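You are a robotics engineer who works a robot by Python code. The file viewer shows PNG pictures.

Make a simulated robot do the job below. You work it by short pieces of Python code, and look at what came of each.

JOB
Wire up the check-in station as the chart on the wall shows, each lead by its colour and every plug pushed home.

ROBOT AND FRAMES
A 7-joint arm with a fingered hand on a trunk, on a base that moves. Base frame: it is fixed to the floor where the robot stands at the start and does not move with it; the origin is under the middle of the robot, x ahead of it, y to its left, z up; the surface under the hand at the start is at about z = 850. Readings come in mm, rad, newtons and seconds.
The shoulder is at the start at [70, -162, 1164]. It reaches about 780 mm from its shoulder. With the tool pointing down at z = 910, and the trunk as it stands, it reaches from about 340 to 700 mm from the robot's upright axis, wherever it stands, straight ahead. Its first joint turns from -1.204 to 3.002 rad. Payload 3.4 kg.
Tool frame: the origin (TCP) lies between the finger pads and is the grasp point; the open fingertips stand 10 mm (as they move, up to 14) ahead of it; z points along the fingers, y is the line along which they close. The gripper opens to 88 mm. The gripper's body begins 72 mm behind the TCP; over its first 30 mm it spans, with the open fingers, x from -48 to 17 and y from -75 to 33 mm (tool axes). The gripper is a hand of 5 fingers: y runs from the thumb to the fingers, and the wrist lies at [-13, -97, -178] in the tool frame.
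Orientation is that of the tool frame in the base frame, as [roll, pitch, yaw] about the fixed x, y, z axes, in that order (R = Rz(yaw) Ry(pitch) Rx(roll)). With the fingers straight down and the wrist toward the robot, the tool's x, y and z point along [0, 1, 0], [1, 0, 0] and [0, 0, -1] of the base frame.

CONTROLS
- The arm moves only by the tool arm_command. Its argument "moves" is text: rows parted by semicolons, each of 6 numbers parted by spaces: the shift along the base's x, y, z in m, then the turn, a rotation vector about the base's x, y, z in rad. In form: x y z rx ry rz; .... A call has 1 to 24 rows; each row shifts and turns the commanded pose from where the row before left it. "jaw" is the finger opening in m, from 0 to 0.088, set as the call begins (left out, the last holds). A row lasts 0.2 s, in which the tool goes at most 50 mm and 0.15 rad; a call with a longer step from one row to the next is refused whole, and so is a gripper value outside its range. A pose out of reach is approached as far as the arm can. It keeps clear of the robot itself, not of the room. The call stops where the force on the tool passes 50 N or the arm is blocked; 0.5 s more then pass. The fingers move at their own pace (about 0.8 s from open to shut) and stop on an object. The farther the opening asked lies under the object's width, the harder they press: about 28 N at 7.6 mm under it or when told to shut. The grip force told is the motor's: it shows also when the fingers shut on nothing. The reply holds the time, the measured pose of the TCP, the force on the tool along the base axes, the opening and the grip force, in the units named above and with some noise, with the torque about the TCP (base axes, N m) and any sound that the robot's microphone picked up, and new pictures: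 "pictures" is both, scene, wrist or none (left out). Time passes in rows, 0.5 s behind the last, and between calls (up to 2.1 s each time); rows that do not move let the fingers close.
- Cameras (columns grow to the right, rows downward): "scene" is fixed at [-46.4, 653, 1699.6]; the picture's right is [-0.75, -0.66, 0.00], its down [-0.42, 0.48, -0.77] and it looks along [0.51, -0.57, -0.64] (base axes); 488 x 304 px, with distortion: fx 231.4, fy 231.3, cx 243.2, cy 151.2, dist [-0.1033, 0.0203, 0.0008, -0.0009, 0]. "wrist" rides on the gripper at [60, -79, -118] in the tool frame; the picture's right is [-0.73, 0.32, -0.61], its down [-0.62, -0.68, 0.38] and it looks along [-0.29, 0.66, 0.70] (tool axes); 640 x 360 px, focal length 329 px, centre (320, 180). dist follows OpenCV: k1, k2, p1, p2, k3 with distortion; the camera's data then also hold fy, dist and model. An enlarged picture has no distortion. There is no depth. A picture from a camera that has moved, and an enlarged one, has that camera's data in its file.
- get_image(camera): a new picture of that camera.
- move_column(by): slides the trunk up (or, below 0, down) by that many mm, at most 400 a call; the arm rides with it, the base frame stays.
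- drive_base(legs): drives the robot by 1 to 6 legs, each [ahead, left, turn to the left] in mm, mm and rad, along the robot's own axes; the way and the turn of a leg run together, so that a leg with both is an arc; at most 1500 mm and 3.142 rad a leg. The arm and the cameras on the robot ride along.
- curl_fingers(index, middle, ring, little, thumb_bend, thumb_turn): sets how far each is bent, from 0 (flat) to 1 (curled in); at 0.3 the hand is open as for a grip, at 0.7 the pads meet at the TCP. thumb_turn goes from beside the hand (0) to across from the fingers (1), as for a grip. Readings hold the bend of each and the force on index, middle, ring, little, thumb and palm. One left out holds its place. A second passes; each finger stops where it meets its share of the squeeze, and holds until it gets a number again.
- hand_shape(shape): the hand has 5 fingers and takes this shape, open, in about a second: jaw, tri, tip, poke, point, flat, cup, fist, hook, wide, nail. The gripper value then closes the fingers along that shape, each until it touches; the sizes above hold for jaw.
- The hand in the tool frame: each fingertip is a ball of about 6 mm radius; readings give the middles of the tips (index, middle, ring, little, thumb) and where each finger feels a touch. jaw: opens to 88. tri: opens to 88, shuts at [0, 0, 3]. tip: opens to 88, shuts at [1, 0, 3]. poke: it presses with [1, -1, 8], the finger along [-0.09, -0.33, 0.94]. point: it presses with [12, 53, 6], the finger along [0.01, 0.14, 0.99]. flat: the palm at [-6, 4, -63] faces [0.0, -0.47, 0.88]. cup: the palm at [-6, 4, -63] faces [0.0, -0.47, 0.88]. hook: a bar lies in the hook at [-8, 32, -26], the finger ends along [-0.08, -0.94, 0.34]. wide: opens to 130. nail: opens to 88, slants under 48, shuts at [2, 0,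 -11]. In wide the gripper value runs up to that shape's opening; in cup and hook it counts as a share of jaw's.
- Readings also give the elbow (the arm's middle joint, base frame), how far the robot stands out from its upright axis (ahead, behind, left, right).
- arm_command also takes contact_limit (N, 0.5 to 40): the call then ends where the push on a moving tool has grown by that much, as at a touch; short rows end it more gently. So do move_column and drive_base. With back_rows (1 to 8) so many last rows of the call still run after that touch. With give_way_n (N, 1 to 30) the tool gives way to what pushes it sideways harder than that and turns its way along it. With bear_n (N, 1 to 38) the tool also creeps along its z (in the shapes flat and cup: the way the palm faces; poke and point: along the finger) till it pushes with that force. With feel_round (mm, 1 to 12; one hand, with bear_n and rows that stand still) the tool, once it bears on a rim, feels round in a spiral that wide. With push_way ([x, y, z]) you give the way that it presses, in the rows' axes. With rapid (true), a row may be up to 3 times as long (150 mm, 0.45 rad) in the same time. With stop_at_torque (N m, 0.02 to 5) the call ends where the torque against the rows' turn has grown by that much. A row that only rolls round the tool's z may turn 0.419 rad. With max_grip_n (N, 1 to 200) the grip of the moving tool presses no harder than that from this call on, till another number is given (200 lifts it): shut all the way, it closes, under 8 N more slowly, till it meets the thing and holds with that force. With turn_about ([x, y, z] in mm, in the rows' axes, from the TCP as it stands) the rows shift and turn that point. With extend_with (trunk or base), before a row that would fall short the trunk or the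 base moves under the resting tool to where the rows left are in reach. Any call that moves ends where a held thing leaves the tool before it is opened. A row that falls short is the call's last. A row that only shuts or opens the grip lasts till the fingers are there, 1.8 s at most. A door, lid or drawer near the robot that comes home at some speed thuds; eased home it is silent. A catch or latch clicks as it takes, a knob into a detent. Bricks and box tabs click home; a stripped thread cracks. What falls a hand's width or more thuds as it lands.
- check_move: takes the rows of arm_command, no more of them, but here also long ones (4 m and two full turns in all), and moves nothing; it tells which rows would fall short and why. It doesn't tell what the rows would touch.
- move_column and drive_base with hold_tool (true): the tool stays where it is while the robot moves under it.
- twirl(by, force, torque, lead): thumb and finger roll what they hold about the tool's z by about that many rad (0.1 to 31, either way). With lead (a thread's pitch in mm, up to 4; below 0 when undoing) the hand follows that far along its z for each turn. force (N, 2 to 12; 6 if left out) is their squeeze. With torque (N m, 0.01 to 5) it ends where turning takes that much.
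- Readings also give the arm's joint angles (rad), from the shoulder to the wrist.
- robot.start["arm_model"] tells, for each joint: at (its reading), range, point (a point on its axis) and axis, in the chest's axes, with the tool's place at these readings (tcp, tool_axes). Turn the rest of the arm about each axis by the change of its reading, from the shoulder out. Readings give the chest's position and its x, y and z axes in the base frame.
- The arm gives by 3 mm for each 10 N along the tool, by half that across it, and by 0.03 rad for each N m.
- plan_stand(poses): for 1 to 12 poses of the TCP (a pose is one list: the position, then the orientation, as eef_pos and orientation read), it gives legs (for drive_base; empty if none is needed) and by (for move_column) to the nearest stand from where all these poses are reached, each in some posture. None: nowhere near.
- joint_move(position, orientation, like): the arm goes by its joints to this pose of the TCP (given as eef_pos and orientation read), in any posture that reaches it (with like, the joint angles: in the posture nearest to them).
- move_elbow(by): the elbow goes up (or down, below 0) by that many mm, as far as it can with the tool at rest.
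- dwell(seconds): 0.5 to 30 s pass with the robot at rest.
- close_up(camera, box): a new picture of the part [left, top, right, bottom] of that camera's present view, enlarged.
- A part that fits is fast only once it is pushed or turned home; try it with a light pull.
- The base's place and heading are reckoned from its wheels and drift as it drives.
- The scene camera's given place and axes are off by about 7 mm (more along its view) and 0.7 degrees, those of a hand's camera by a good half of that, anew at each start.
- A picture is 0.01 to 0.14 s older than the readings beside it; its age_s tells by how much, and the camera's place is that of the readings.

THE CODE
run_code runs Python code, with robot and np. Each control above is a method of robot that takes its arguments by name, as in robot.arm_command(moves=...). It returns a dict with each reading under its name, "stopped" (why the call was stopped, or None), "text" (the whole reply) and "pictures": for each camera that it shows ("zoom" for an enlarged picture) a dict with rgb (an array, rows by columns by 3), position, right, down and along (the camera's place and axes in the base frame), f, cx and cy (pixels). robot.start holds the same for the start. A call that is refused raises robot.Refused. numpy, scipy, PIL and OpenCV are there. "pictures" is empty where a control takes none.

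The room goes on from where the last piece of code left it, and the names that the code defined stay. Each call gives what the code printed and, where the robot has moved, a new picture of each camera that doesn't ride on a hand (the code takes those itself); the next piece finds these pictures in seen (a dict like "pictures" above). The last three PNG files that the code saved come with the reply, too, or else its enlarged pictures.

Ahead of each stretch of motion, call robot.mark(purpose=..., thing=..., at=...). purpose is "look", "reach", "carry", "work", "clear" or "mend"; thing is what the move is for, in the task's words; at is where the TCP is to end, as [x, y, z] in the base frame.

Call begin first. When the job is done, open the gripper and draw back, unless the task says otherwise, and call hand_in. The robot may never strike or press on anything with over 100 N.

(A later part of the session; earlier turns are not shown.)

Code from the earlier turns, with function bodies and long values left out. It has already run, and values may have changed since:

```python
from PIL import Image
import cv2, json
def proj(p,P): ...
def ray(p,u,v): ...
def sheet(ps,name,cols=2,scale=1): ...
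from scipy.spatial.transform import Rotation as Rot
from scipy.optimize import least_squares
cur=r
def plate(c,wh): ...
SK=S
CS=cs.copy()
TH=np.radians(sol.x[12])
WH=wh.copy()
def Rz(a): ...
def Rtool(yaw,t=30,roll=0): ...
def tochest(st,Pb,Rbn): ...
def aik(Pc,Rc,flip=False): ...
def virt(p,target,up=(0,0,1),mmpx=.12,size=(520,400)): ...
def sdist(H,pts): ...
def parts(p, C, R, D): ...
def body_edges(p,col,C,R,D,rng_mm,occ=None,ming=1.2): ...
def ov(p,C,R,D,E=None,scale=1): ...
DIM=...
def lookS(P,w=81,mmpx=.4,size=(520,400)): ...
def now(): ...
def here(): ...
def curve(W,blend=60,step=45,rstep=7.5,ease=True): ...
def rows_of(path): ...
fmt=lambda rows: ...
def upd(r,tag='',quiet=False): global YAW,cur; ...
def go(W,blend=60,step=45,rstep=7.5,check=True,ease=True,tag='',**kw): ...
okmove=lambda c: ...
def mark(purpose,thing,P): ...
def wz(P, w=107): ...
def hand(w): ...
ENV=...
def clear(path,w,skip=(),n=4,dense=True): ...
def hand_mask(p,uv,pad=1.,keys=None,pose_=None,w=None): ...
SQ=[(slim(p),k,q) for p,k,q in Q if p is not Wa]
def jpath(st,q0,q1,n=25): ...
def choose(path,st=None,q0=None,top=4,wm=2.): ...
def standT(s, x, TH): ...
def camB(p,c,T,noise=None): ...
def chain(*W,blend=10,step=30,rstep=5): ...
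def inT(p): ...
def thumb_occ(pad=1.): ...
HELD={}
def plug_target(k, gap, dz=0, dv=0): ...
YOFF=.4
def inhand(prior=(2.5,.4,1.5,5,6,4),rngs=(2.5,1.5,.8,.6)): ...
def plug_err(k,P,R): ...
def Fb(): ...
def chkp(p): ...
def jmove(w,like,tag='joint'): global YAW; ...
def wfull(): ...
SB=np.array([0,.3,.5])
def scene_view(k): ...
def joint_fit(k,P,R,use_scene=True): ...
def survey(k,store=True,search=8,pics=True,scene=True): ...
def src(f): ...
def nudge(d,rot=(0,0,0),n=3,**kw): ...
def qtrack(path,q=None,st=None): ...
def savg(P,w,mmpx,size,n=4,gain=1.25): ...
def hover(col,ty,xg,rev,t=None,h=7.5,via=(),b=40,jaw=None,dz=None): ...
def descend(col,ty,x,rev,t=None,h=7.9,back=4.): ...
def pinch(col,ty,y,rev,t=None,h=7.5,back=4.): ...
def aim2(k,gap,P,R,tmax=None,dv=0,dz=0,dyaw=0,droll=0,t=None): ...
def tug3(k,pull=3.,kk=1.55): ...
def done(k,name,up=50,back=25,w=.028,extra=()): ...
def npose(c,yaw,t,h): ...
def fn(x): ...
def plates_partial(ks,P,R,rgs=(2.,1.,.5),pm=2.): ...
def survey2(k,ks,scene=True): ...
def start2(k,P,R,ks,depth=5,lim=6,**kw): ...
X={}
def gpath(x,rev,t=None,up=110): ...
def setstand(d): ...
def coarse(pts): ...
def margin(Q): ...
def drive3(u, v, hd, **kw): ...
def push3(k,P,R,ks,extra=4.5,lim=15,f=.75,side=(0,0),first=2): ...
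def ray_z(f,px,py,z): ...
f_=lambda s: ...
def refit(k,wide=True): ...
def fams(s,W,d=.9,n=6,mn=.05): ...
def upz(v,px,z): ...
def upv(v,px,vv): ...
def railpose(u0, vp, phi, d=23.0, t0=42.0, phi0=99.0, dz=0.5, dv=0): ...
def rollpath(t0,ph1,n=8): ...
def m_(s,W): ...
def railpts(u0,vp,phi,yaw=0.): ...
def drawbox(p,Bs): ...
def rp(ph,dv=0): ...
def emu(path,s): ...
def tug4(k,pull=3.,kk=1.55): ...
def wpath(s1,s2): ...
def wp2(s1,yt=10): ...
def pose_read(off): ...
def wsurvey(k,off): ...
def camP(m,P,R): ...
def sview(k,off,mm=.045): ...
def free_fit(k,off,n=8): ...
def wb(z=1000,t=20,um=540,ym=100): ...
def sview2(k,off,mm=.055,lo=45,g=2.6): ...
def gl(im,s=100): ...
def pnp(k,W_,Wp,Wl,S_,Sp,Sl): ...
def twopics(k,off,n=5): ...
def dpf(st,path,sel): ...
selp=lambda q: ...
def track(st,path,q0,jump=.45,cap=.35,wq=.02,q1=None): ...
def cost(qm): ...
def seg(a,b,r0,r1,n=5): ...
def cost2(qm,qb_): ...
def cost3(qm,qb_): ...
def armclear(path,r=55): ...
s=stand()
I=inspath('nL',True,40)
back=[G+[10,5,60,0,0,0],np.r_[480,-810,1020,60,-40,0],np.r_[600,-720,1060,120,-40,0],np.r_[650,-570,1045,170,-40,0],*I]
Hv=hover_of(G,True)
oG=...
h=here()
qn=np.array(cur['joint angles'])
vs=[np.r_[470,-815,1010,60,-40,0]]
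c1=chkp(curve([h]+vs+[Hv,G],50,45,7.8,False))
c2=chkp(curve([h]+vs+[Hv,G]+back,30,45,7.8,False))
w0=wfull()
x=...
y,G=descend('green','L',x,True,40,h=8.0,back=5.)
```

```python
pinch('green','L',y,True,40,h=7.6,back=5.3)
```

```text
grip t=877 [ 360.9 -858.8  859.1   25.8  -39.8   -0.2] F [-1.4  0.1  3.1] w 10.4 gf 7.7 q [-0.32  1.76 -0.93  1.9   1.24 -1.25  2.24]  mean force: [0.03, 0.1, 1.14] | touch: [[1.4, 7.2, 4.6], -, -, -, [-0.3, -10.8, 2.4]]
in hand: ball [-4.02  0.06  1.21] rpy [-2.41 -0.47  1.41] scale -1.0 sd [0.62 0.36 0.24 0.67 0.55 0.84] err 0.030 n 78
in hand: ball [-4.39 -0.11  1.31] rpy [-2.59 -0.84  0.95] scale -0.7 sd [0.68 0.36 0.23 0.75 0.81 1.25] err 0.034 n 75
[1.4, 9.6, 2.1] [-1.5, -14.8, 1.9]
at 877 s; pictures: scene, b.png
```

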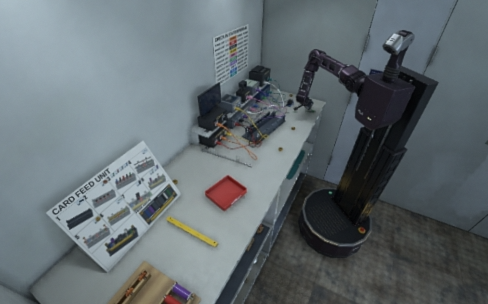

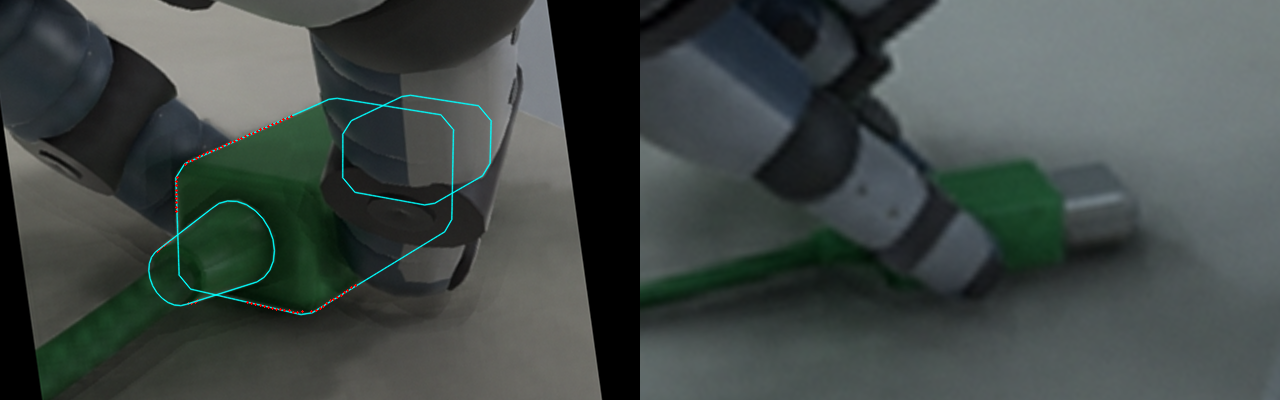

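```python
h=here()
W=[h+[8,3,55,0,0,0],np.r_[480,-815,1020,62,-40,0],np.r_[600,-735,1062,115,-40,0]]
p=curve([h]+W,50,36,6.5); print(chkp(np.vstack([p,curve([W[-1],np.r_[650,-570,1045,170,-40,0],*I],30,45,7.8,False)[1:]])),clear(p[3:],10,n=3))
mark('carry','green plug',plug_target('nL',-13))
go(W,blend=50,step=36,rstep=6.5,tag='carry')
im=inhand(); sheet([im,wfull()],'b.png',2)
sheet([lookS(np.array([590,-720,930.]),200,.4,(1000,760))],'a.png',1)
```

```text
would fall short: row 24 (row 24: joint 1 at its end (1 is at the shoulder); short by 6.0 mm and 0.0 rad; another posture of the arm reaches the last pose; with extend_with the robot looks for a place from which the rows are in reach) [(81.3, 'cam', 'pinD'), (85.4, 'cam', 'frame'), (97.3, 'curl', 'table')]
carry t=881 [ 599.9 -733.2 1062.1  115.2  -40.1    0.3] F [ 0.7 -0.4 -0.3] w 11.8 gf 7.7 q [-0.08  2.32 -0.87  2.03  0.5  -0.66  1.47]  touch: [[1.3, 5.9, 2.7], -, -, -, [0.3, -10.5, 2.2]]
in hand: ball [-4.99 -0.07  0.94] rpy [-2.66 -2.79  0.32] scale 0.1 sd [0.62 0.36 0.23 0.6  0.62 0.94] err 0.027 n 81
at 881 s; pictures: scene, b.png, a.png
```

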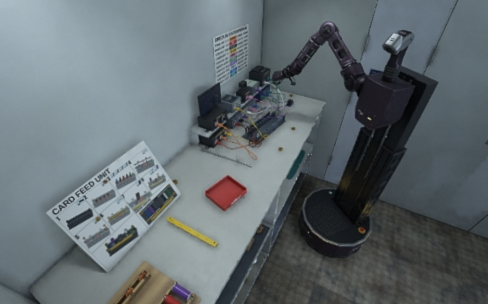

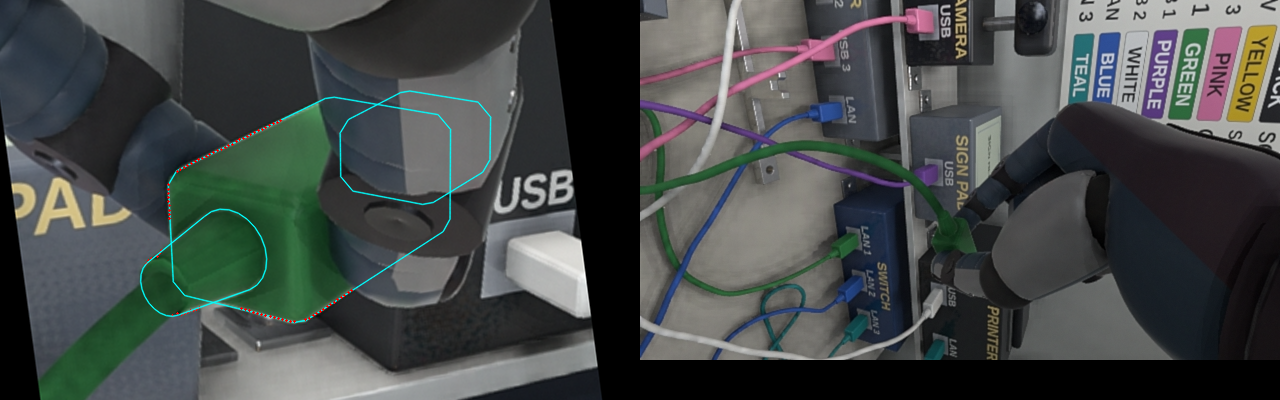

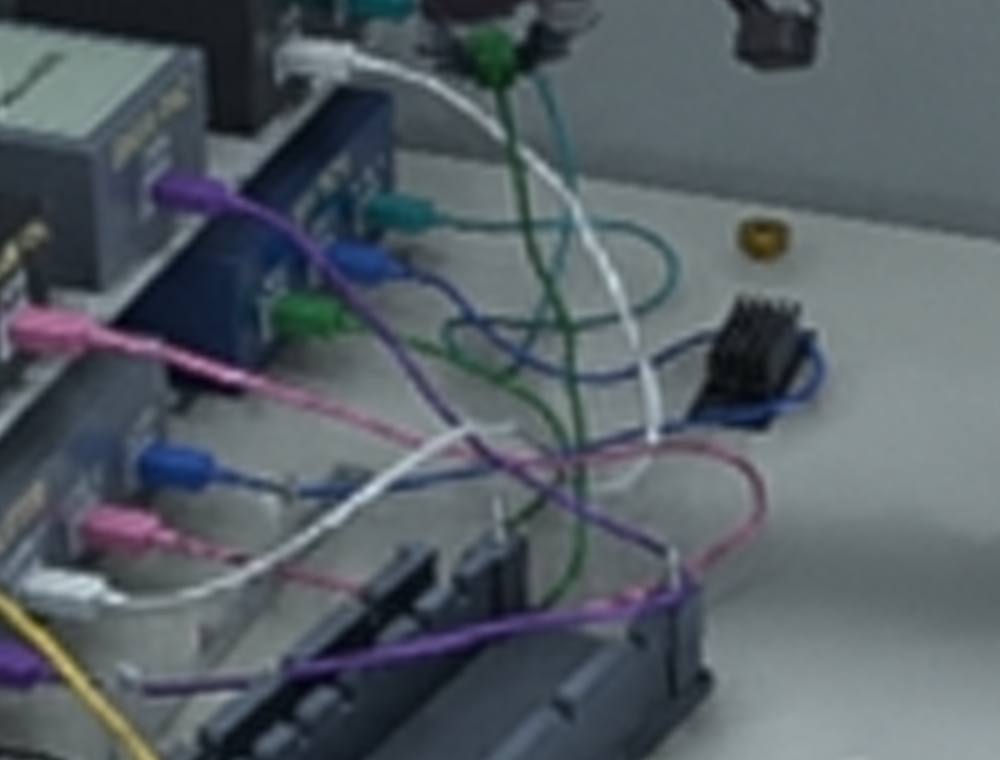

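```python
h=here(); qn=np.array(cur['joint angles']); print(jpath(s,qn,qn)[0,6:9].round())
E_=plug_target('nL',20,28); Iz=[plug_target('nL',4),plug_target('nL',-19)]; print(E_.round(1))
for vs in ([np.r_[650,-570,1045,170,-40,0]],[np.r_[620,-600,1050,165,-40,0]],[np.r_[600,-560,1045,175,-40,0]],[np.r_[670,-600,1050,160,-40,0]]):
    p=curve([h]+vs+[E_]+Iz,30,36,6.5,False); print(vs[0][:4],chkp(p)[:130]); Q=qtrack(p); print('   ',Q[-3].round(1),Q[-1].round(1))
a=aik(*tochest(s,h[:3],Rtool(*h[3:])),False); el=a[2]@Rz(s[2]).T+[s[0],s[1],s[3]]
for i in range(0,len(el),max(1,len(el)//40)):
    if el[i][1]<-750: print(a[0][i].round(1),round(a[1][i],2),el[i].round())
```

```text
[ 328. -747. 1421.]
[ 701.6 -507.5 1003.6  179.6  -37.2   -2.6]
[ 650 -570 1045  170] every row is in reach
    [-0.7  1.9  0.   1.4 -0.1  0.2  1.1] [-1.2  2.1  0.1  1.   0.9  0.5  0.4]
[ 620 -600 1050  165] every row is in reach
    [-0.6  1.9 -0.   1.4 -0.1  0.2  1.1] [-1.2  2.1  0.1  1.   0.9  0.5  0.4]
[ 600 -560 1045  175] every row is in reach
    [-0.6  1.9  0.   1.4 -0.2  0.2  1.1] [-1.2  2.1  0.1  1.   0.9  0.5  0.4]
[ 670 -600 1050  160] every row is in reach
    [-0.7  1.9  0.   1.4 -0.   0.1  1.1] [-1.2  2.1  0.1  1.   0.9  0.5  0.4]
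[ 0.   2.2 -0.9  2.   0.6 -0.7  1.3] 0.32 [ 323. -775. 1405.]
[ 0.2  2.2 -0.9  2.   0.6 -0.8  1.1] 0.39 [ 318. -799. 1387.]
[ 0.4  2.1 -1.   2.   0.7 -0.9  1. ] 0.45 [ 312. -821. 1365.]
[ 0.5  2.1 -1.   2.   0.7 -0.9  0.9] 0.47 [ 307. -840. 1340.]
[ 0.8  2.  -1.2  2.   0.7 -1.   0.8] 0.39 [ 303. -855. 1313.]
[ 1.   2.  -1.3  2.   0.7 -1.1  0.7] 0.31 [ 299. -866. 1284.]
[ 1.3  1.9 -1.5  2.   0.7 -1.2  0.5] 0.23 [ 296. -873. 1254.]
[ 1.6  1.9 -1.7  2.   0.6 -1.3  0.4] 0.16 [ 293. -876. 1223.]
[ 1.9  2.  -1.8  2.   0.6 -1.3  0.3] 0.08 [ 291. -875. 1192.]
[ 2.1  2.  -2.   2.   0.6 -1.4  0.2] 0.01 [ 291. -869. 1161.]
[ 2.4  2.1 -2.1  2.   0.5 -1.5  0.1] -0.06 [ 291. -859. 1132.]
[-0.6  1.   1.   2.   0.5 -1.5  0. ] -0.12 [ 291. -845. 1104.]
[-0.4  1.   0.9  2.   0.4 -1.6 -0.1] -0.17 [ 293. -828. 1078.]
[-0.3  0.9  0.9  2.   0.4 -1.6 -0.2] -0.22 [ 296. -807. 1054.]
[-0.2  0.8  0.9  2.   0.3 -1.7 -0.3] -0.26 [ 299. -783. 1034.]
[-0.   0.8  0.9  2.   0.2 -1.7 -0.5] -0.29 [ 303. -757. 1018.]
at 881 s; pictures: scene
```

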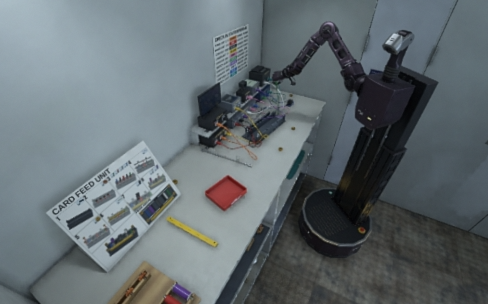

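```python
vs=[np.r_[640,-590,1050,166,-39,0]]
p=curve([h]+vs+[E_]+Iz,30,36,6.5,False)
q_t=np.array([.85,2.,-1.2,2.03,.7,-1.03,.78]); Q=qtrack(p,q=q_t); print(Q[-1].round(1),margin(Q))
assert margin(Q).min()>.15
mark('carry','green plug',plug_target('nL',-13))
upd(robot.move_elbow(by=-115),'elbow'); h=here()
p=curve([h]+vs+[E_]+Iz,30,36,6.5,False); Q=qtrack(p); c=chkp(p); print(c[:100],Q[-1].round(1),margin(Q),clear(p[:-2],10,n=2))
if okmove(c) and margin(Q).min()>.1:
    go(vs+[E_],blend=40,step=24,rstep=5,tag='carry')
    P,R=survey('nL',search=8)
    sheet([lookS(np.array([610,-660,930.]),200,.4,(1000,700))],'a.png',1)
```

```text
[ 0.7  1.2 -0.6  1.   1.7 -0.7 -1.5] [1.58 0.57 1.38 0.48 1.16 0.37 1.52]
elbow t=883 [ 600.  -734.9 1061.8  115.2  -40.     0.4] F [-1.  -0.7  0.6] w 11.8 gf 8.1 q [ 0.8   2.   -1.16  2.03  0.69 -1.04  0.74]  touch: [[1.6, 6.1, 2.9], -, -, -, [0.7, -9.5, 2.4]]
every row is in reach [ 0.7  1.1 -0.5  1.   1.6 -0.7 -1.5] [1.47 0.57 1.39 0.48 1.22 0.38 1.52] [(52.4, 'itip', 'plugnP'), (53.2, 'itip', 'upper')]
carry t=887 [ 700.  -505.2 1003.4  179.8  -37.5   -2.8] F [ 0.5 -0.4  0.5] w 9.4 gf 8.1 q [ 0.52  1.35 -0.55  1.33  1.64 -0.61 -1.18]  touch: [[2.0, 6.4, 4.1], -, -, -, [-0.6, -9.2, 2.1]]
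in hand: ball [-3.27  0.23 -0.12] rpy [-10.98  -7.12   7.39] scale -1.4 sd [0.63 0.36 0.26 0.62 0.99 1.22] err 0.048 n 74
plates []
hand by picture - by reading [ 2.05 -0.65 -0.95] [-0.04  0.13  0.02] rms 0.0
nose - socket [-21.     5.24  29.62] plug rpy [-8.01 -4.7   7.34]
tips [3.0, 8.7, 4.0] [-1.3, -13.4, 2.4]
at 888 s; pictures: scene, b.png, a.png
```

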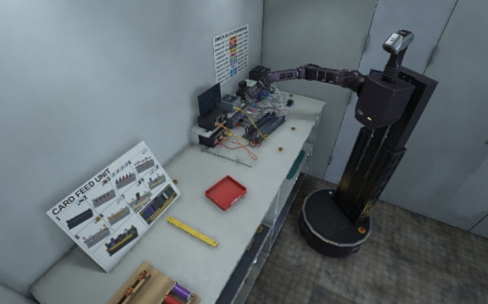

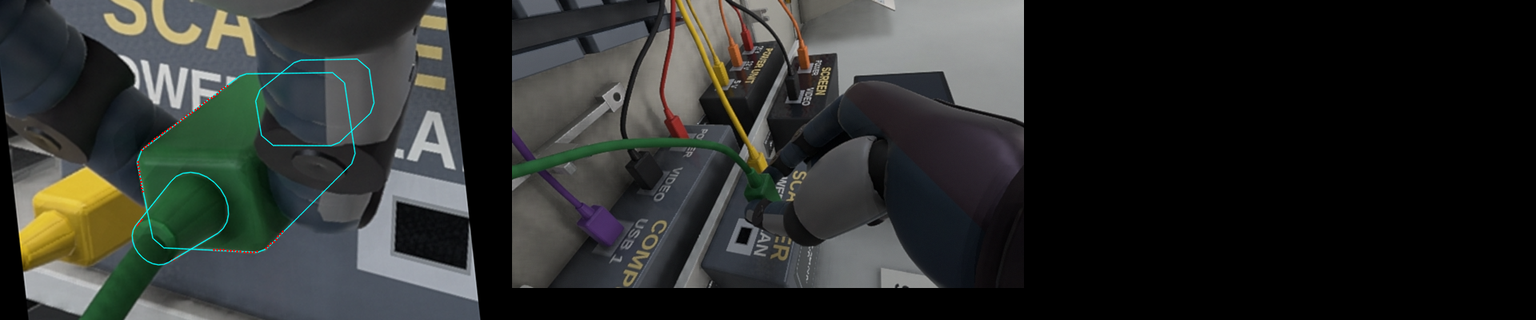

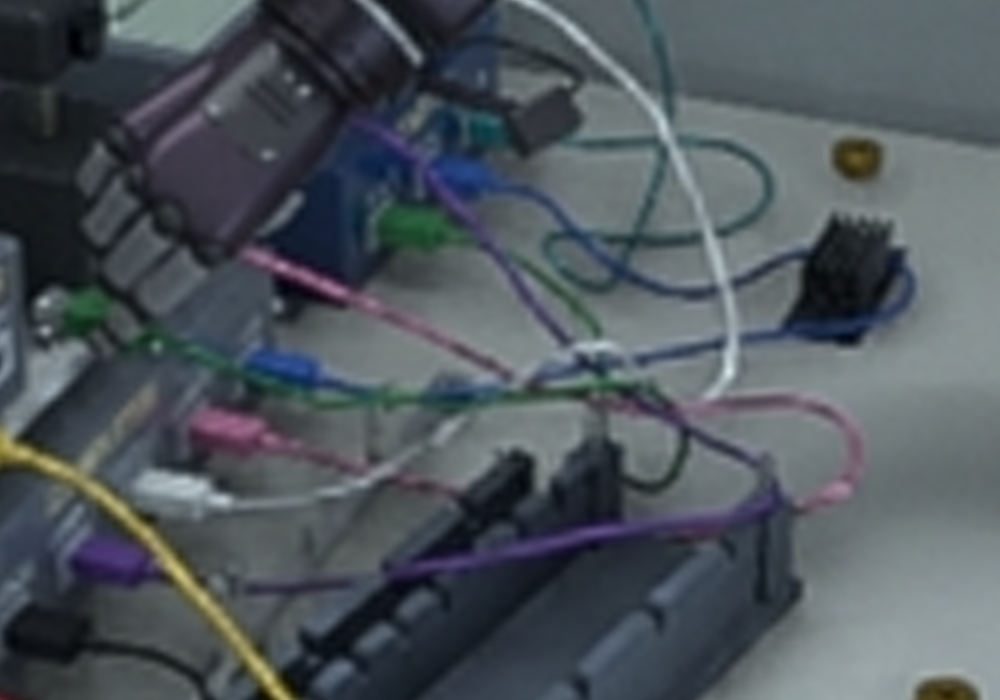

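```python
inhand(prior=(2.5,.4,1.5,5,12,12),rngs=(4,2.5,1.5,.8,.6))
P,R=survey2('nL',['nL'],scene=False)
for kw in (dict(),dict(t=-36),dict(t=-38,dyaw=4)):
    A=aim2('nL',4,P,R,**kw); B=aim2('nL',-3,P,R,**kw); C_=aim2('nL',-12.7,P,R,**kw); print(A.round(1),clear([B],9,n=1),clear([C_],9,n=2))
sheet([savg(SK['nL']+[-35,0,25],32,.1,(900,640),4)],'a.png',1)
```

```text
in hand: ball [-4.41 -0.66  1.04] rpy [ -6.37 -13.88  -1.25] scale -0.3 sd [0.65 0.35 0.26 0.62 0.59 0.77] err 0.037 n 100
in hand: ball [-3.8  -0.09  0.57] rpy [ -6.86 -15.06  -1.45] scale -0.8 sd [0.48 0.36 0.3  0.65 0.64 0.74] err 0.036 n 102
plates [[22, 24, 24, 11]] hand-reading [-0.14 -0.75 -0.09] [-0.32 -0.09  0.52] sd [0.37 0.16 0.17]
nose - socket [-22.96   0.56  34.39] plug rpy [ -4.09 -12.54  -1.77]
tips [3.0, 8.7, 4.0] [-1.3, -13.4, 2.4]
[ 719.  -506.8  976.2  180.5  -24.9   -7. ] [(4.4, 'curl', 'upper')] [(-4.1, 'curl', 'upper'), (10.6, 'ttip', 'upper')]
[ 718.9 -506.   970.   180.5  -36.    -7. ] [(12.6, 'curl', 'upper')] [(3.1, 'curl', 'upper'), (10.3, 'ttip', 'upper')]
[ 718.9 -508.1  968.9  184.5  -38.    -7. ] [(15.6, 'curl', 'upper')] [(6.0, 'curl', 'upper'), (9.5, 'ttip', 'upper')]
at 892 s; pictures: b.png, a.png
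```

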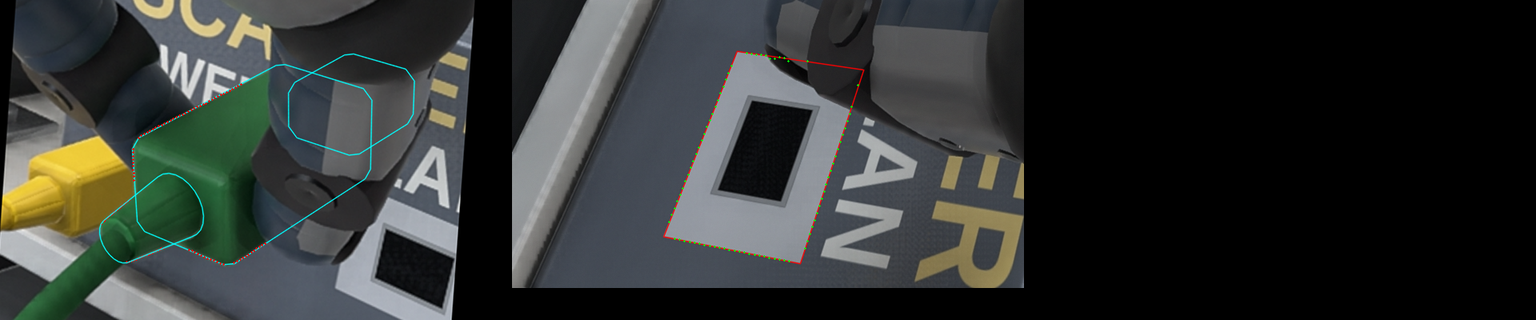

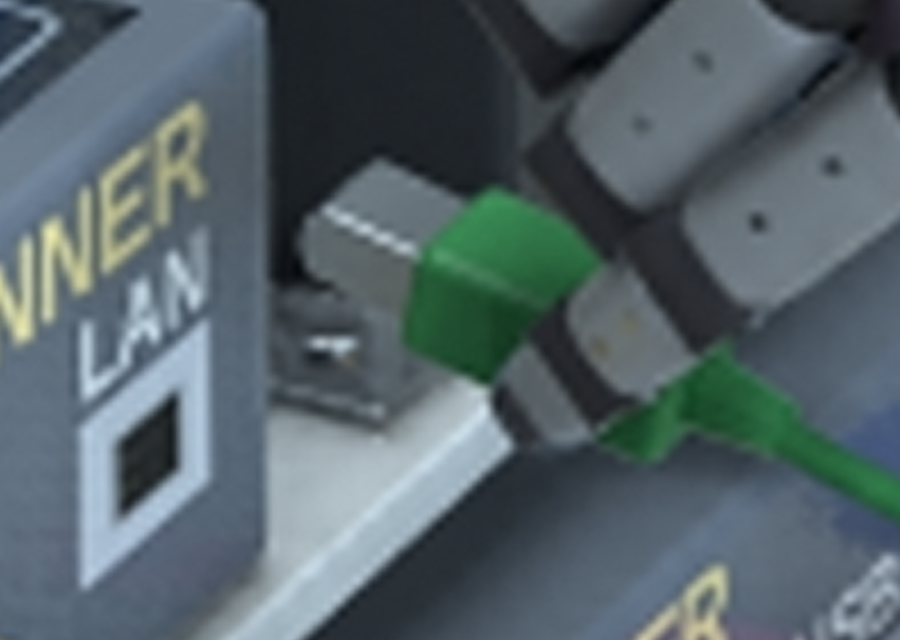

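```python
_sv0=scene_view
SVOFF=np.array([-35.,0,25])
def scene_view(k):
    v=lookS(SK[k]+SVOFF,40,.2,(480,300)); p,_,q=[o for o in SQ if o[1]==k][0]; pb=camB(p,CS,standT(0,np.zeros(3),TH)); o_,d_=ray(pb,*q.mean(0)); o2,d2=ray(pb,*proj(pb,plate(SK[k],WH)).mean(0))
    v['position']=v['position']+(d2-d_)*np.linalg.norm(SK[k]-o_)-SB; return v
for i in range(2):
    P,R,im,im3=joint_fit('nL',P,R); plug_err('nL',P,R)
sheet([im,im3],'b.png',2); print(cur['fingertips'][0],cur['fingertips'][4],cur['gripper_force'])
```

```text
joint: change [ 0.48 -0.05  0.41 -0.31 -4.89 -1.04] scale -0.4 grow -0.06 dP [ 0.13 -0.05  0.2 ] n 106 36
nose - socket [-23.09   0.16  37.41] plug rpy [ -4.36 -17.46  -2.66]
joint: change [ 0.42 -0.22  0.62  0.48 -0.42  2.69] scale -0.4 grow -0.07 dP [-0.01 -0.04  0.05] n 103 36
nose - socket [-22.91   1.25  38.29] plug rpy [ -4.3  -17.78   0.09]
[3.0, 8.7, 4.0] [-1.3, -13.4, 2.4] 8.1
at 895 s; pictures: b.png
```

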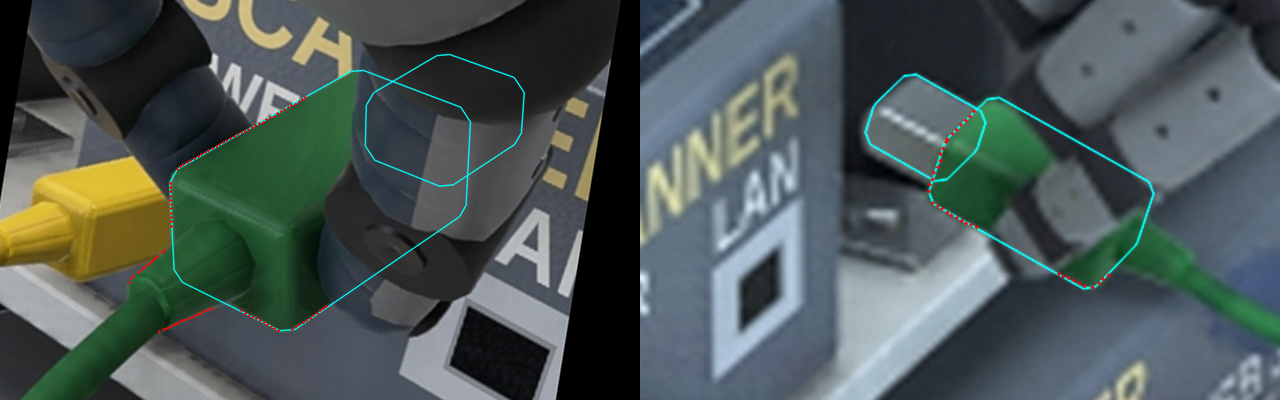

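```python
print([np.round(z,1) for z in ENV['upper'][:2]])
v=savg(SK['nL']+[0,20,20],60,.16,(900,700),3); v['position']=v['position']+scene_view('nL')['position']-lookS(SK['nL']+SVOFF,40,.2,(480,300))['position']
im=np.clip(v['rgb']*1.2,0,255).astype(np.uint8).copy()
for dz in (20,30,40,50):
    uv=proj(v,np.array([SK['nL']+[0,-30,dz],SK['nL']+[0,85,dz]])); cv2.line(im,tuple(uv[0].round().astype(int)),tuple(uv[1].round().astype(int)),(255,0,0),1); cv2.putText(im,str(dz),tuple(uv[1].round().astype(int)),0,.5,(255,255,0),1)
Image.fromarray(im).save('a.png')
Hh=hand(10)
for t in (-15,-20,-25,-30,-35):
    B=aim2('nL',-2,P,R,t=t); X_=B[:3]+Hh['curl'][:,:3]@Rtool(*B[3:]).T-SK['nL']; r_=Hh['curl'][:,3]; o=np.argsort(-(X_[:,0]+r_))[:3]
    print(t,B.round(1),[(X_[i].round().tolist(),round(r_[i])) for i in o])
```

```text
[array([ 804.7, -517. ,  986. ]), array([ 51.1, 309. ,  36. ])]
-15 [ 724.8 -506.6  978.   178.2  -15.    -6.9] [([-4.0, 22.0, 55.0], 8), ([-4.0, 22.0, 55.0], 8), ([-5.0, 16.0, 54.0], 8)]
-20 [ 724.4 -506.2  975.2  178.2  -20.    -6.9] [([-8.0, 22.0, 54.0], 8), ([-8.0, 22.0, 54.0], 8), ([-9.0, 16.0, 53.0], 8)]
-25 [ 724.2 -505.9  972.3  178.2  -25.    -6.9] [([-13.0, 22.0, 53.0], 8), ([-13.0, 22.0, 53.0], 8), ([-13.0, 17.0, 52.0], 8)]
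-30 [ 724.4 -505.5  969.5  178.2  -30.    -6.9] [([-17.0, 23.0, 52.0], 8), ([-17.0, 23.0, 52.0], 8), ([-18.0, 17.0, 50.0], 8)]
-35 [ 724.7 -505.2  966.6  178.2  -35.    -6.9] [([-21.0, 23.0, 50.0], 8), ([-21.0, 23.0, 50.0], 8), ([-22.0, 17.0, 48.0], 8)]
at 897 s; pictures: a.png
```

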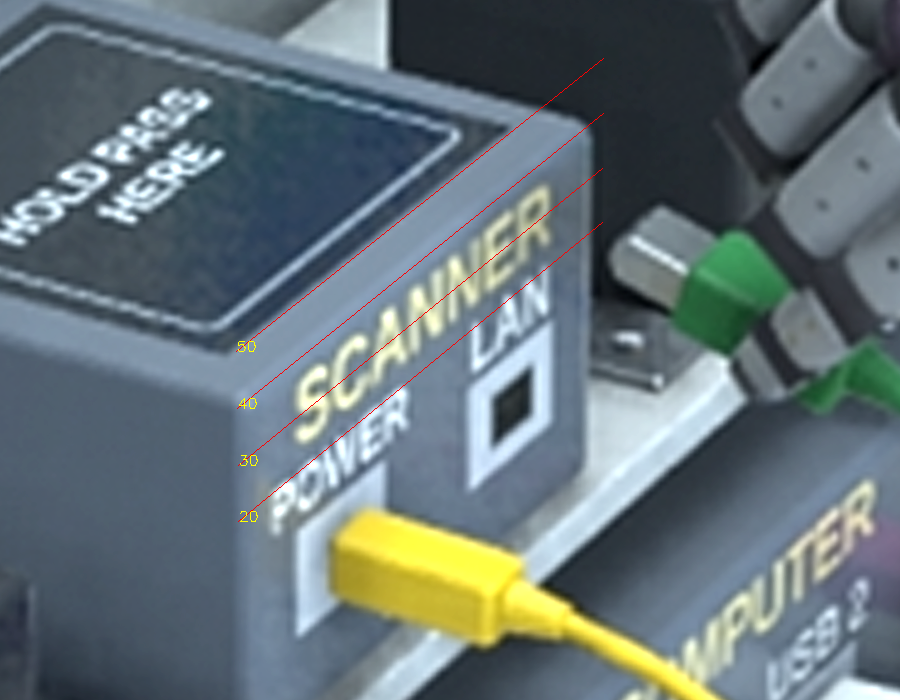

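```python
ENV['scanner']=(np.array([754.8+45,-481,(950+1014.3)/2]),np.array([45,57,(1014.3-950)/2]),np.eye(3))
inhand(prior=(2.5,.4,1.5,5,12,12),rngs=(3,2,1.2,.8,.6)); P,R,pi_=plates_partial(['nL'],*now())
for i in range(2): P,R,im,im3=joint_fit('nL',P,R); plug_err('nL',P,R)
sheet([im,im3],'b.png',2)
C0_,R0_=HELD['C'].copy(),HELD['R'].copy()
for t in (-12,-16,-20,-25,-30,-35):
    # plug taken as level, pivoting in the pinch
    ft=np.array(cur['fingertips']); ball=(ft[0]+ft[4])/2; out_=[]
    for dep in (2,7,12.7):
        Rt=Rtool(179,t,-5); pos=SK['nL']+[dep-13-14.75-4,0,1]-Rt@ball
        out_.append(clear([np.r_[pos,179,t,-5]],10,skip=('upper',),n=1)[0])
    print(t,out_)
```

```text
in hand: ball [-4.96 -0.04  0.54] rpy [ -6.5  -22.35   0.38] scale -0.3 sd [0.46 0.36 0.34 0.69 0.77 0.75] err 0.049 n 105
plates [[20, 24, 24, 13]] hand-reading [-0.08 -0.72 -0.13] [-0.5  -0.07  0.57] sd [0.37 0.16 0.17]
joint: change [-0.42 -0.32  0.29  0.09  0.54  0.44] scale -0.5 grow -0.06 dP [ 0.02 -0.06  0.12] n 104 36
nose - socket [-23.25   1.39  38.65] plug rpy [ -3.7  -19.32   0.31]
joint: change [ 0.01  0.03 -0.01 -0.12  0.11  0.15] scale -0.6 grow -0.05 dP [ 0.01 -0.05  0.09] n 103 36
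nose - socket [-23.21   1.44  38.67] plug rpy [ -3.84 -19.2    0.44]
-12 [(-0.7, 'curl', 'scanner'), (-1.9, 'curl', 'scanner'), (-5.5, 'curl', 'scanner')]
-16 [(2.7, 'curl', 'scanner'), (0.1, 'curl', 'scanner'), (-2.6, 'curl', 'scanner')]
-20 [(6.2, 'curl', 'scanner'), (2.9, 'curl', 'scanner'), (0.4, 'curl', 'scanner')]
-25 [(10.5, 'curl', 'scanner'), (6.8, 'curl', 'scanner'), (3.6, 'curl', 'scanner')]
-30 [(14.9, 'curl', 'scanner'), (10.8, 'curl', 'scanner'), (6.8, 'curl', 'scanner')]
-35 [(19.2, 'curl', 'scanner'), (15.0, 'curl', 'scanner'), (10.4, 'curl', 'scanner')]
at 897 s; pictures: b.png
```

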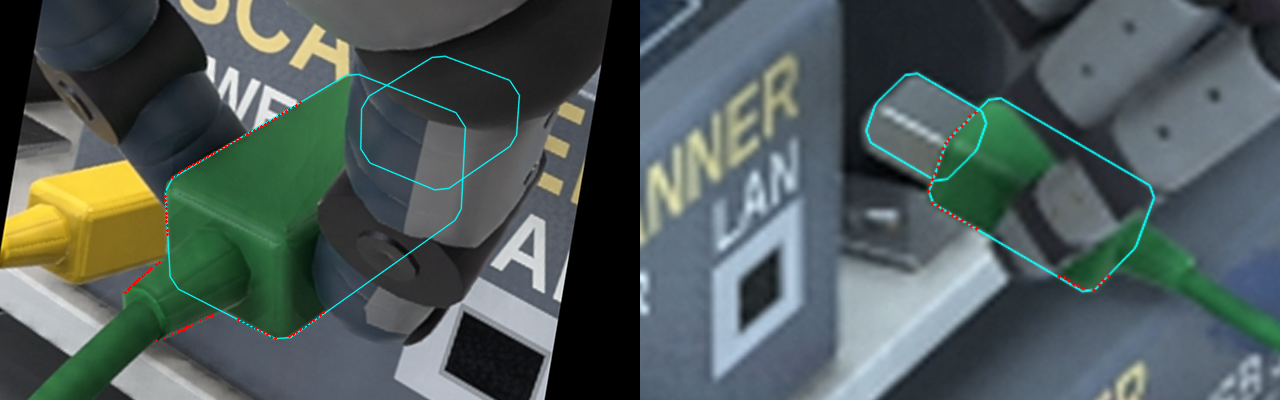

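```python
A=aim2('nL',6,P,R,t=-19.5,dz=-1.8); B=aim2('nL',-1.2,P,R,t=-19.5,dz=-1.8); h=here(); print(h.round(1),A.round(1),B.round(1))
p=np.vstack([curve([h,A+[-5,0,8,0,0,0],A],8,14,5,False),(A+B)/2+[1,0,0,0,0,0],B]); print(len(p),chkp(p),clear(p,10,skip=('upper',),n=3))
rows=rows_of(p); assert okmove(robot.check_move(moves=fmt(rows))['text'])
mark('work','green plug into its socket',plug_target('nL',-13))
upd(robot.arm_command(moves=fmt(rows)),'touch')
SVOFF=np.array([-20.,0,0])
inhand(prior=(2.5,.4,1.5,5,12,12),rngs=(3,2,1.2,.8,.6)); P,R=survey2('nL',['nL'])
sheet([savg(SK['nL']-[14,0,0],22,.07,(900,600),4)],'a.png',1)
```

```text
[ 700.  -505.2 1003.4  179.8  -37.5   -2.8] [ 716.6 -506.2  973.2  177.8  -19.5   -6.3] [ 723.8 -506.2  973.2  177.8  -19.5   -6.3]
8 every row is in reach [(4.4, 'curl', 'scanner'), (21.4, 'ttip', 'shelf'), (21.7, 'index', 'plugnP')]
touch t=899 [ 726.4 -505.4  973.3  177.9  -19.4   -6.1] F [-8.9  0.8 -0.1] w 11.5 gf 11.8 q [ 0.92  1.05 -0.55  0.66  1.71 -1.08 -1.5 ]  touch: [[4.3, 7.0, 2.8], -, -, -, [0.4, -9.5, 2.8]]
in hand: ball [-1.83  0.27  0.34] rpy [-20.71 -18.12  22.91] scale -1.2 sd [0.41 0.36 0.35 0.62 0.4  0.22] err 0.030 n 82
in hand: ball [-5.79  0.36  0.89] rpy [-27.13 -23.3   25.18] scale -0.2 sd [1.15 0.37 0.5  2.65 3.56 2.6 ] err 0.096 n 23
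plates [[0, 19, 6, 0]] hand-reading [ 0.11 -0.19  0.02] [-0.18 -0.09  0.  ] sd [1.49 0.81 1.06]
nose - socket [ 0.9  17.64 -1.59] plug rpy [-16.09  -4.64  27.01]
joint: change [ 0.08  0.08 -0.1   0.49 -0.52 -0.72] scale -0.1 grow -0.05 dP [-0.01 -0.01  0.01] n 12 30
nose - socket [ 1.05 17.47 -1.36] plug rpy [-15.45  -5.13  26.39]
tips [4.7, 9.4, 3.2] [-1.8, -11.9, 0.9]
at 900 s; pictures: scene, b.png, a.png
```

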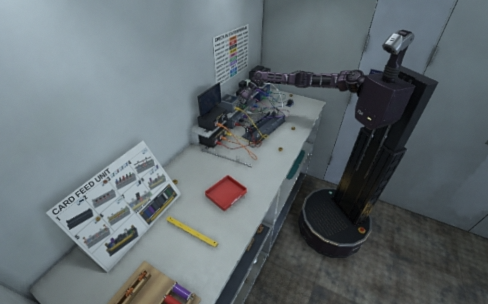

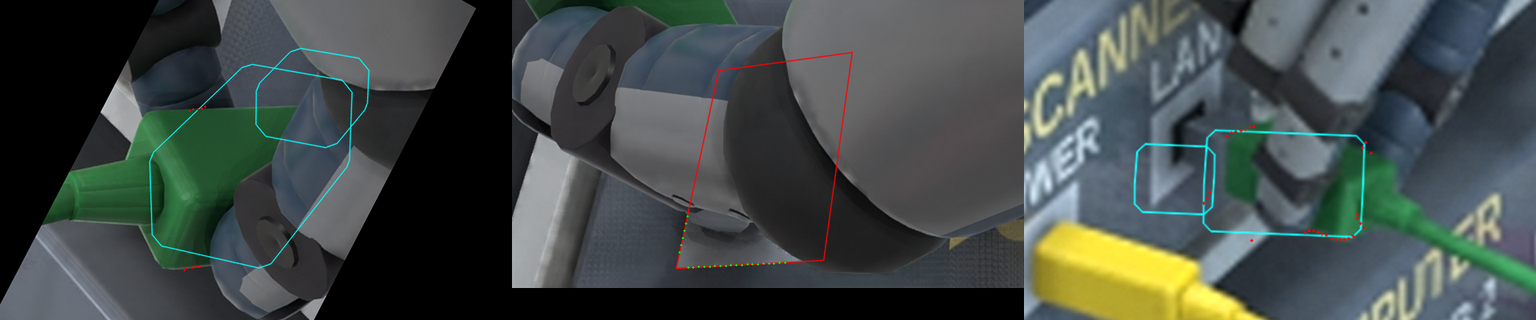

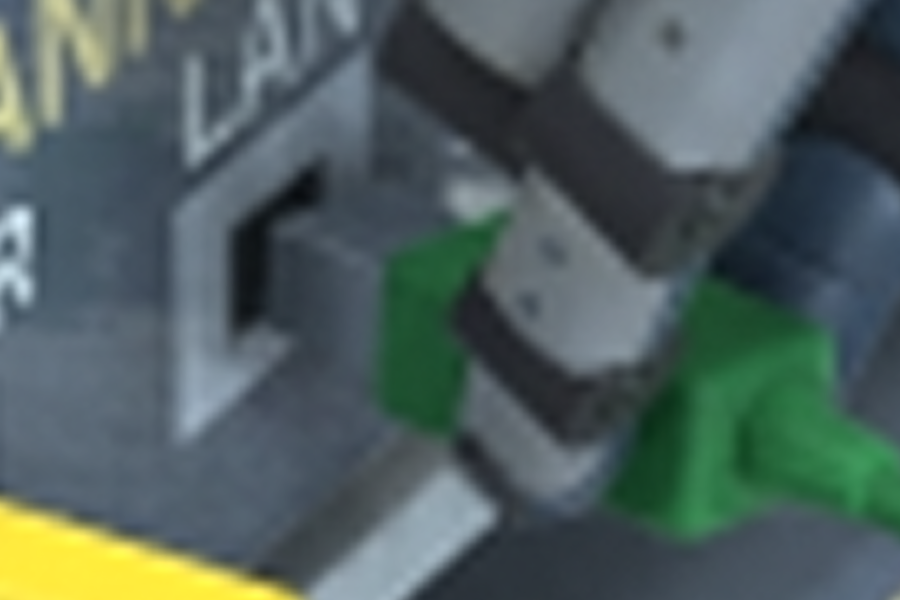

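```python
P0_,R0h=now(); OFF_=np.array([-.1,-.7,-.1]); Pq=P0_+OFF_; Rq=Rot.from_rotvec(np.radians([-.4,-.07,.5])).as_matrix()@R0h
D=np.array(DIM['L'],float)
def multifit(Pq,Rq,starts,k='nL',n=6):
    svs=[scene_view(k) for i in range(n)]; sv=svs[0]; sv['rgb']=np.mean([s_['rgb'] for s_ in svs],0).astype(np.uint8)
    Cw=SK[k]+[-25,0,0]; z=wz(Cw,150); vT=virt(inT(z),Rq.T@(Cw-Pq),up=Rq.T@[0,0,1.],mmpx=.1,size=(640,480))
    ft=np.array(cur['fingertips']); w=max(0,(ft[0][1]-6)*2); oc=lambda p,uv:hand_mask(p,uv,1.5,('thumb','ttip','index','itip','curl'),(Pq,Rq),w); ball=Pq+Rq@((ft[0]+ft[4])/2+[0,YOFF,0])
    def ms(x):
        Rp=Rot.from_rotvec(np.radians(x[3:6])).as_matrix(); return SK[k]+x[:3]-Rp[:,0]*(D[0]/2+D[4]),Rp,np.r_[D[:3]+2*x[6],D[3:]]
    def mk(x): C,Rp,_=ms(x); return Rq.T@(C-Pq),Rq.T@Rp,D
    out=[]
    for x0 in starts:
        x=np.r_[x0,0.].astype(float)
        for rg in (2.5,1.5,.8,.6):
            E=body_edges(vT,'green',*mk(x),rg,thumb_occ()); E3=body_edges(sv,'green',*ms(x),rg+.8,oc,.35)
            def f_(x):
                b,_,_,s_=parts(vT,*mk(x)); e=(sdist(b[0],E)-b[1])/s_; e=np.sign(e)*.12*np.sqrt(np.log1p((e/.12)**2))
                b,_,_,s_=parts(sv,*ms(x)); g=(sdist(b[0],E3)-b[1])/s_; g=np.sign(g)*.3*np.sqrt(np.log1p((g/.3)**2)); C,Rp,_=ms(x)
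                return np.r_[e/.25,g/.4,(x[:3]-x0[:3])/[2,4,4],(x[3:6]-x0[3:6])/8,x[6]/.25,(C-ball)@Rp[:,1]/1.]
            so=least_squares(f_,x); x=so.x
        C,Rp,_=ms(x); out.append((so.cost/max(len(E)+len(E3),1)+8/(len(E)+len(E3)+1),x,len(E),len(E3),Rp.T@(ball-C),[ov(vT,*mk(x),E),cv2.resize(np.clip(ov(sv,*ms(x),E3)*1.3,0,255).astype(np.uint8),(768,480))],mk(x)))
    out.sort(key=lambda o:o[0])
    for o in out[:4]: print('%.3f'%o[0],'nose',o[1][:3].round(1),'rpy',o[1][3:6].round(1),o[2],o[3],'ball',o[4].round(1))
    sheet(out[0][5],'b.png',2); return out[0]
st_=[np.array([0,dv,dz,0,p_,y_],float) for dv,y_ in ((-2,-6),(0,0),(-3,-12)) for dz,p_ in ((-1,0),(-1,-8),(-2,8))]
o=multifit(Pq,Rq,st_); print(Fb(),cur['gripper_force'])
```

```text
0.152 nose [ 0.3 -5.4 -2.3] rpy [  5.8  -0.4 -11.9] 69 34 ball [-2.9  1.4  0.7]
0.156 nose [ 0.3 -5.3 -2.4] rpy [  5.9  -0.4 -11.8] 69 34 ball [-2.9  1.4  0.7]
0.156 nose [ 0.3 -5.4 -2.3] rpy [  5.8  -0.5 -11.9] 69 34 ball [-2.9  1.4  0.7]
0.156 nose [ 0.3 -5.4 -2.4] rpy [  5.8  -0.3 -11.8] 69 34 ball [-2.9  1.4  0.7]
[-8.94  0.76 -0.1 ] 11.8
at 900 s; pictures: b.png
```

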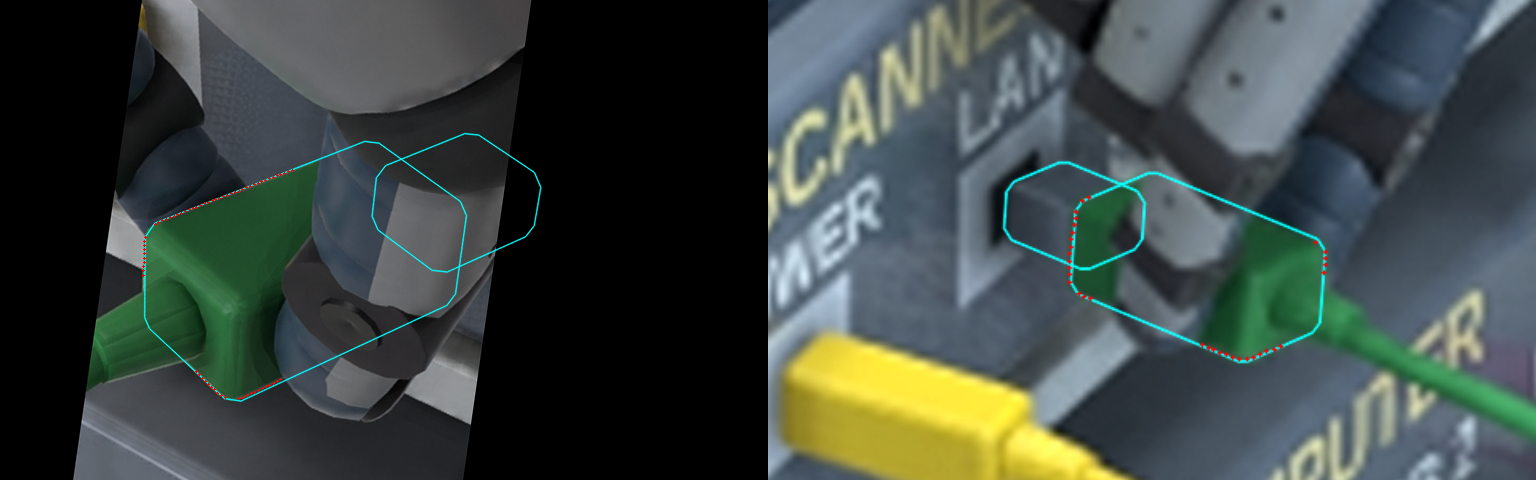

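```python
mark('work','green plug into its socket',plug_target('nL',-13))
upd(robot.arm_command(moves=fmt(nudge([-2.6,-4.0,0],n=3))),'ease')
def posq():
    P0_,R0h=now(); return P0_+OFF_,Rot.from_rotvec(np.radians([-.4,-.07,.5])).as_matrix()@R0h
Pq,Rq=posq()
o=multifit(Pq,Rq,[np.array([0,-5,-2,4,p_,y_],float) for y_ in (-10,-3,4) for p_ in (0,-6)]); print(Fb(),cur['fingertips'][0],cur['fingertips'][4])
```

```text
ease t=902 [ 724.4 -512.2  973.3  177.8  -19.2   -6.5] F [-0.1  0.3  0.1] w 11.0 gf 8.5 q [ 0.89  1.07 -0.53  0.69  1.73 -1.08 -1.49]  touch: [[1.4, 6.0, 2.8], -, -, -, [1.9, -10.5, 1.7]]
0.163 nose [ 0.1 -6.4 -2.1] rpy [-2.2 -0.8 -1.8] 77 40 ball [-3.4 -0.1  0.4]
0.165 nose [ 0.1 -6.4 -2.1] rpy [-2.2 -0.8 -1.9] 77 40 ball [-3.4 -0.1  0.4]
0.165 nose [ 0.1 -6.4 -2.1] rpy [-2.2 -0.8 -1.8] 77 40 ball [-3.4 -0.1  0.4]
0.169 nose [ 0.1 -6.4 -2.1] rpy [-2.2 -0.8 -1.8] 77 39 ball [-3.4 -0.1  0.4]
[-0.13  0.33  0.1 ] [0.4, 9.8, 3.8] [2.2, -14.5, 1.7]
at 902 s; pictures: scene, b.png
```

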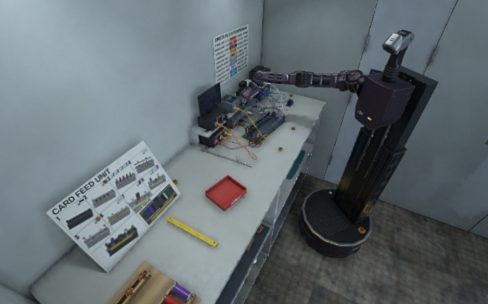

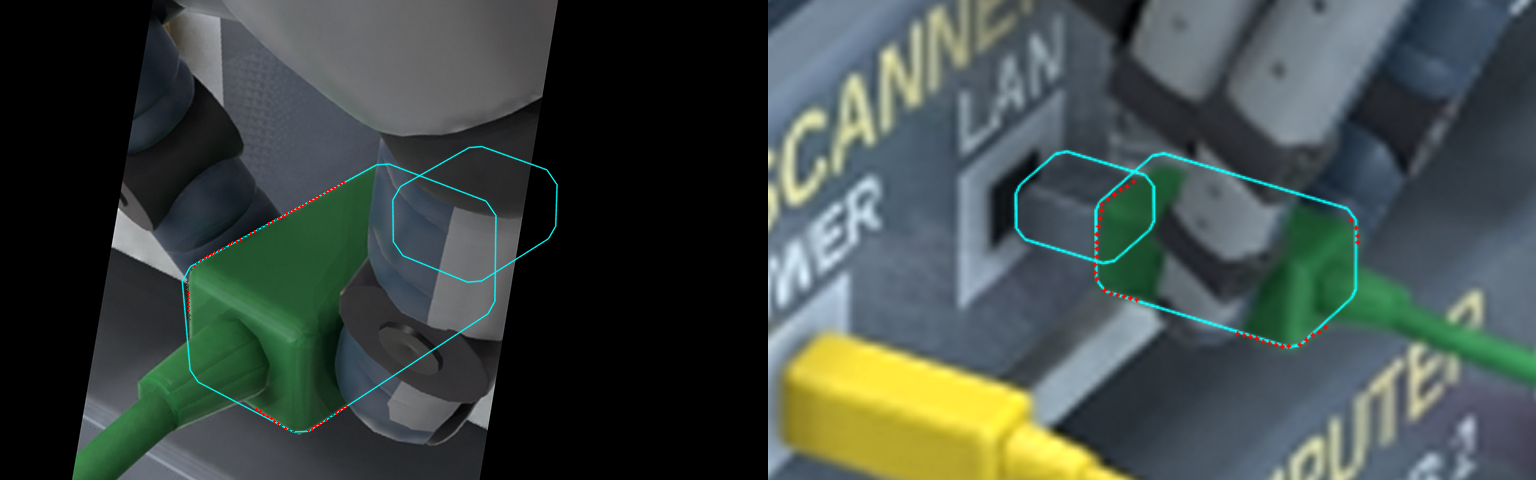

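```python
o=multifit(Pq,Rq,[o[1][:6]],n=4); sheet([savg(SK['nL']-[14,0,0],22,.07,(900,600),4)],'a.png',1)
```

```text
0.142 nose [ 0.2 -5.5 -0.8] rpy [-5.2 -3.4 -0.9] 74 40 ball [-3.5 -0.4  0.6]
at 904 s; pictures: b.png, a.png
```

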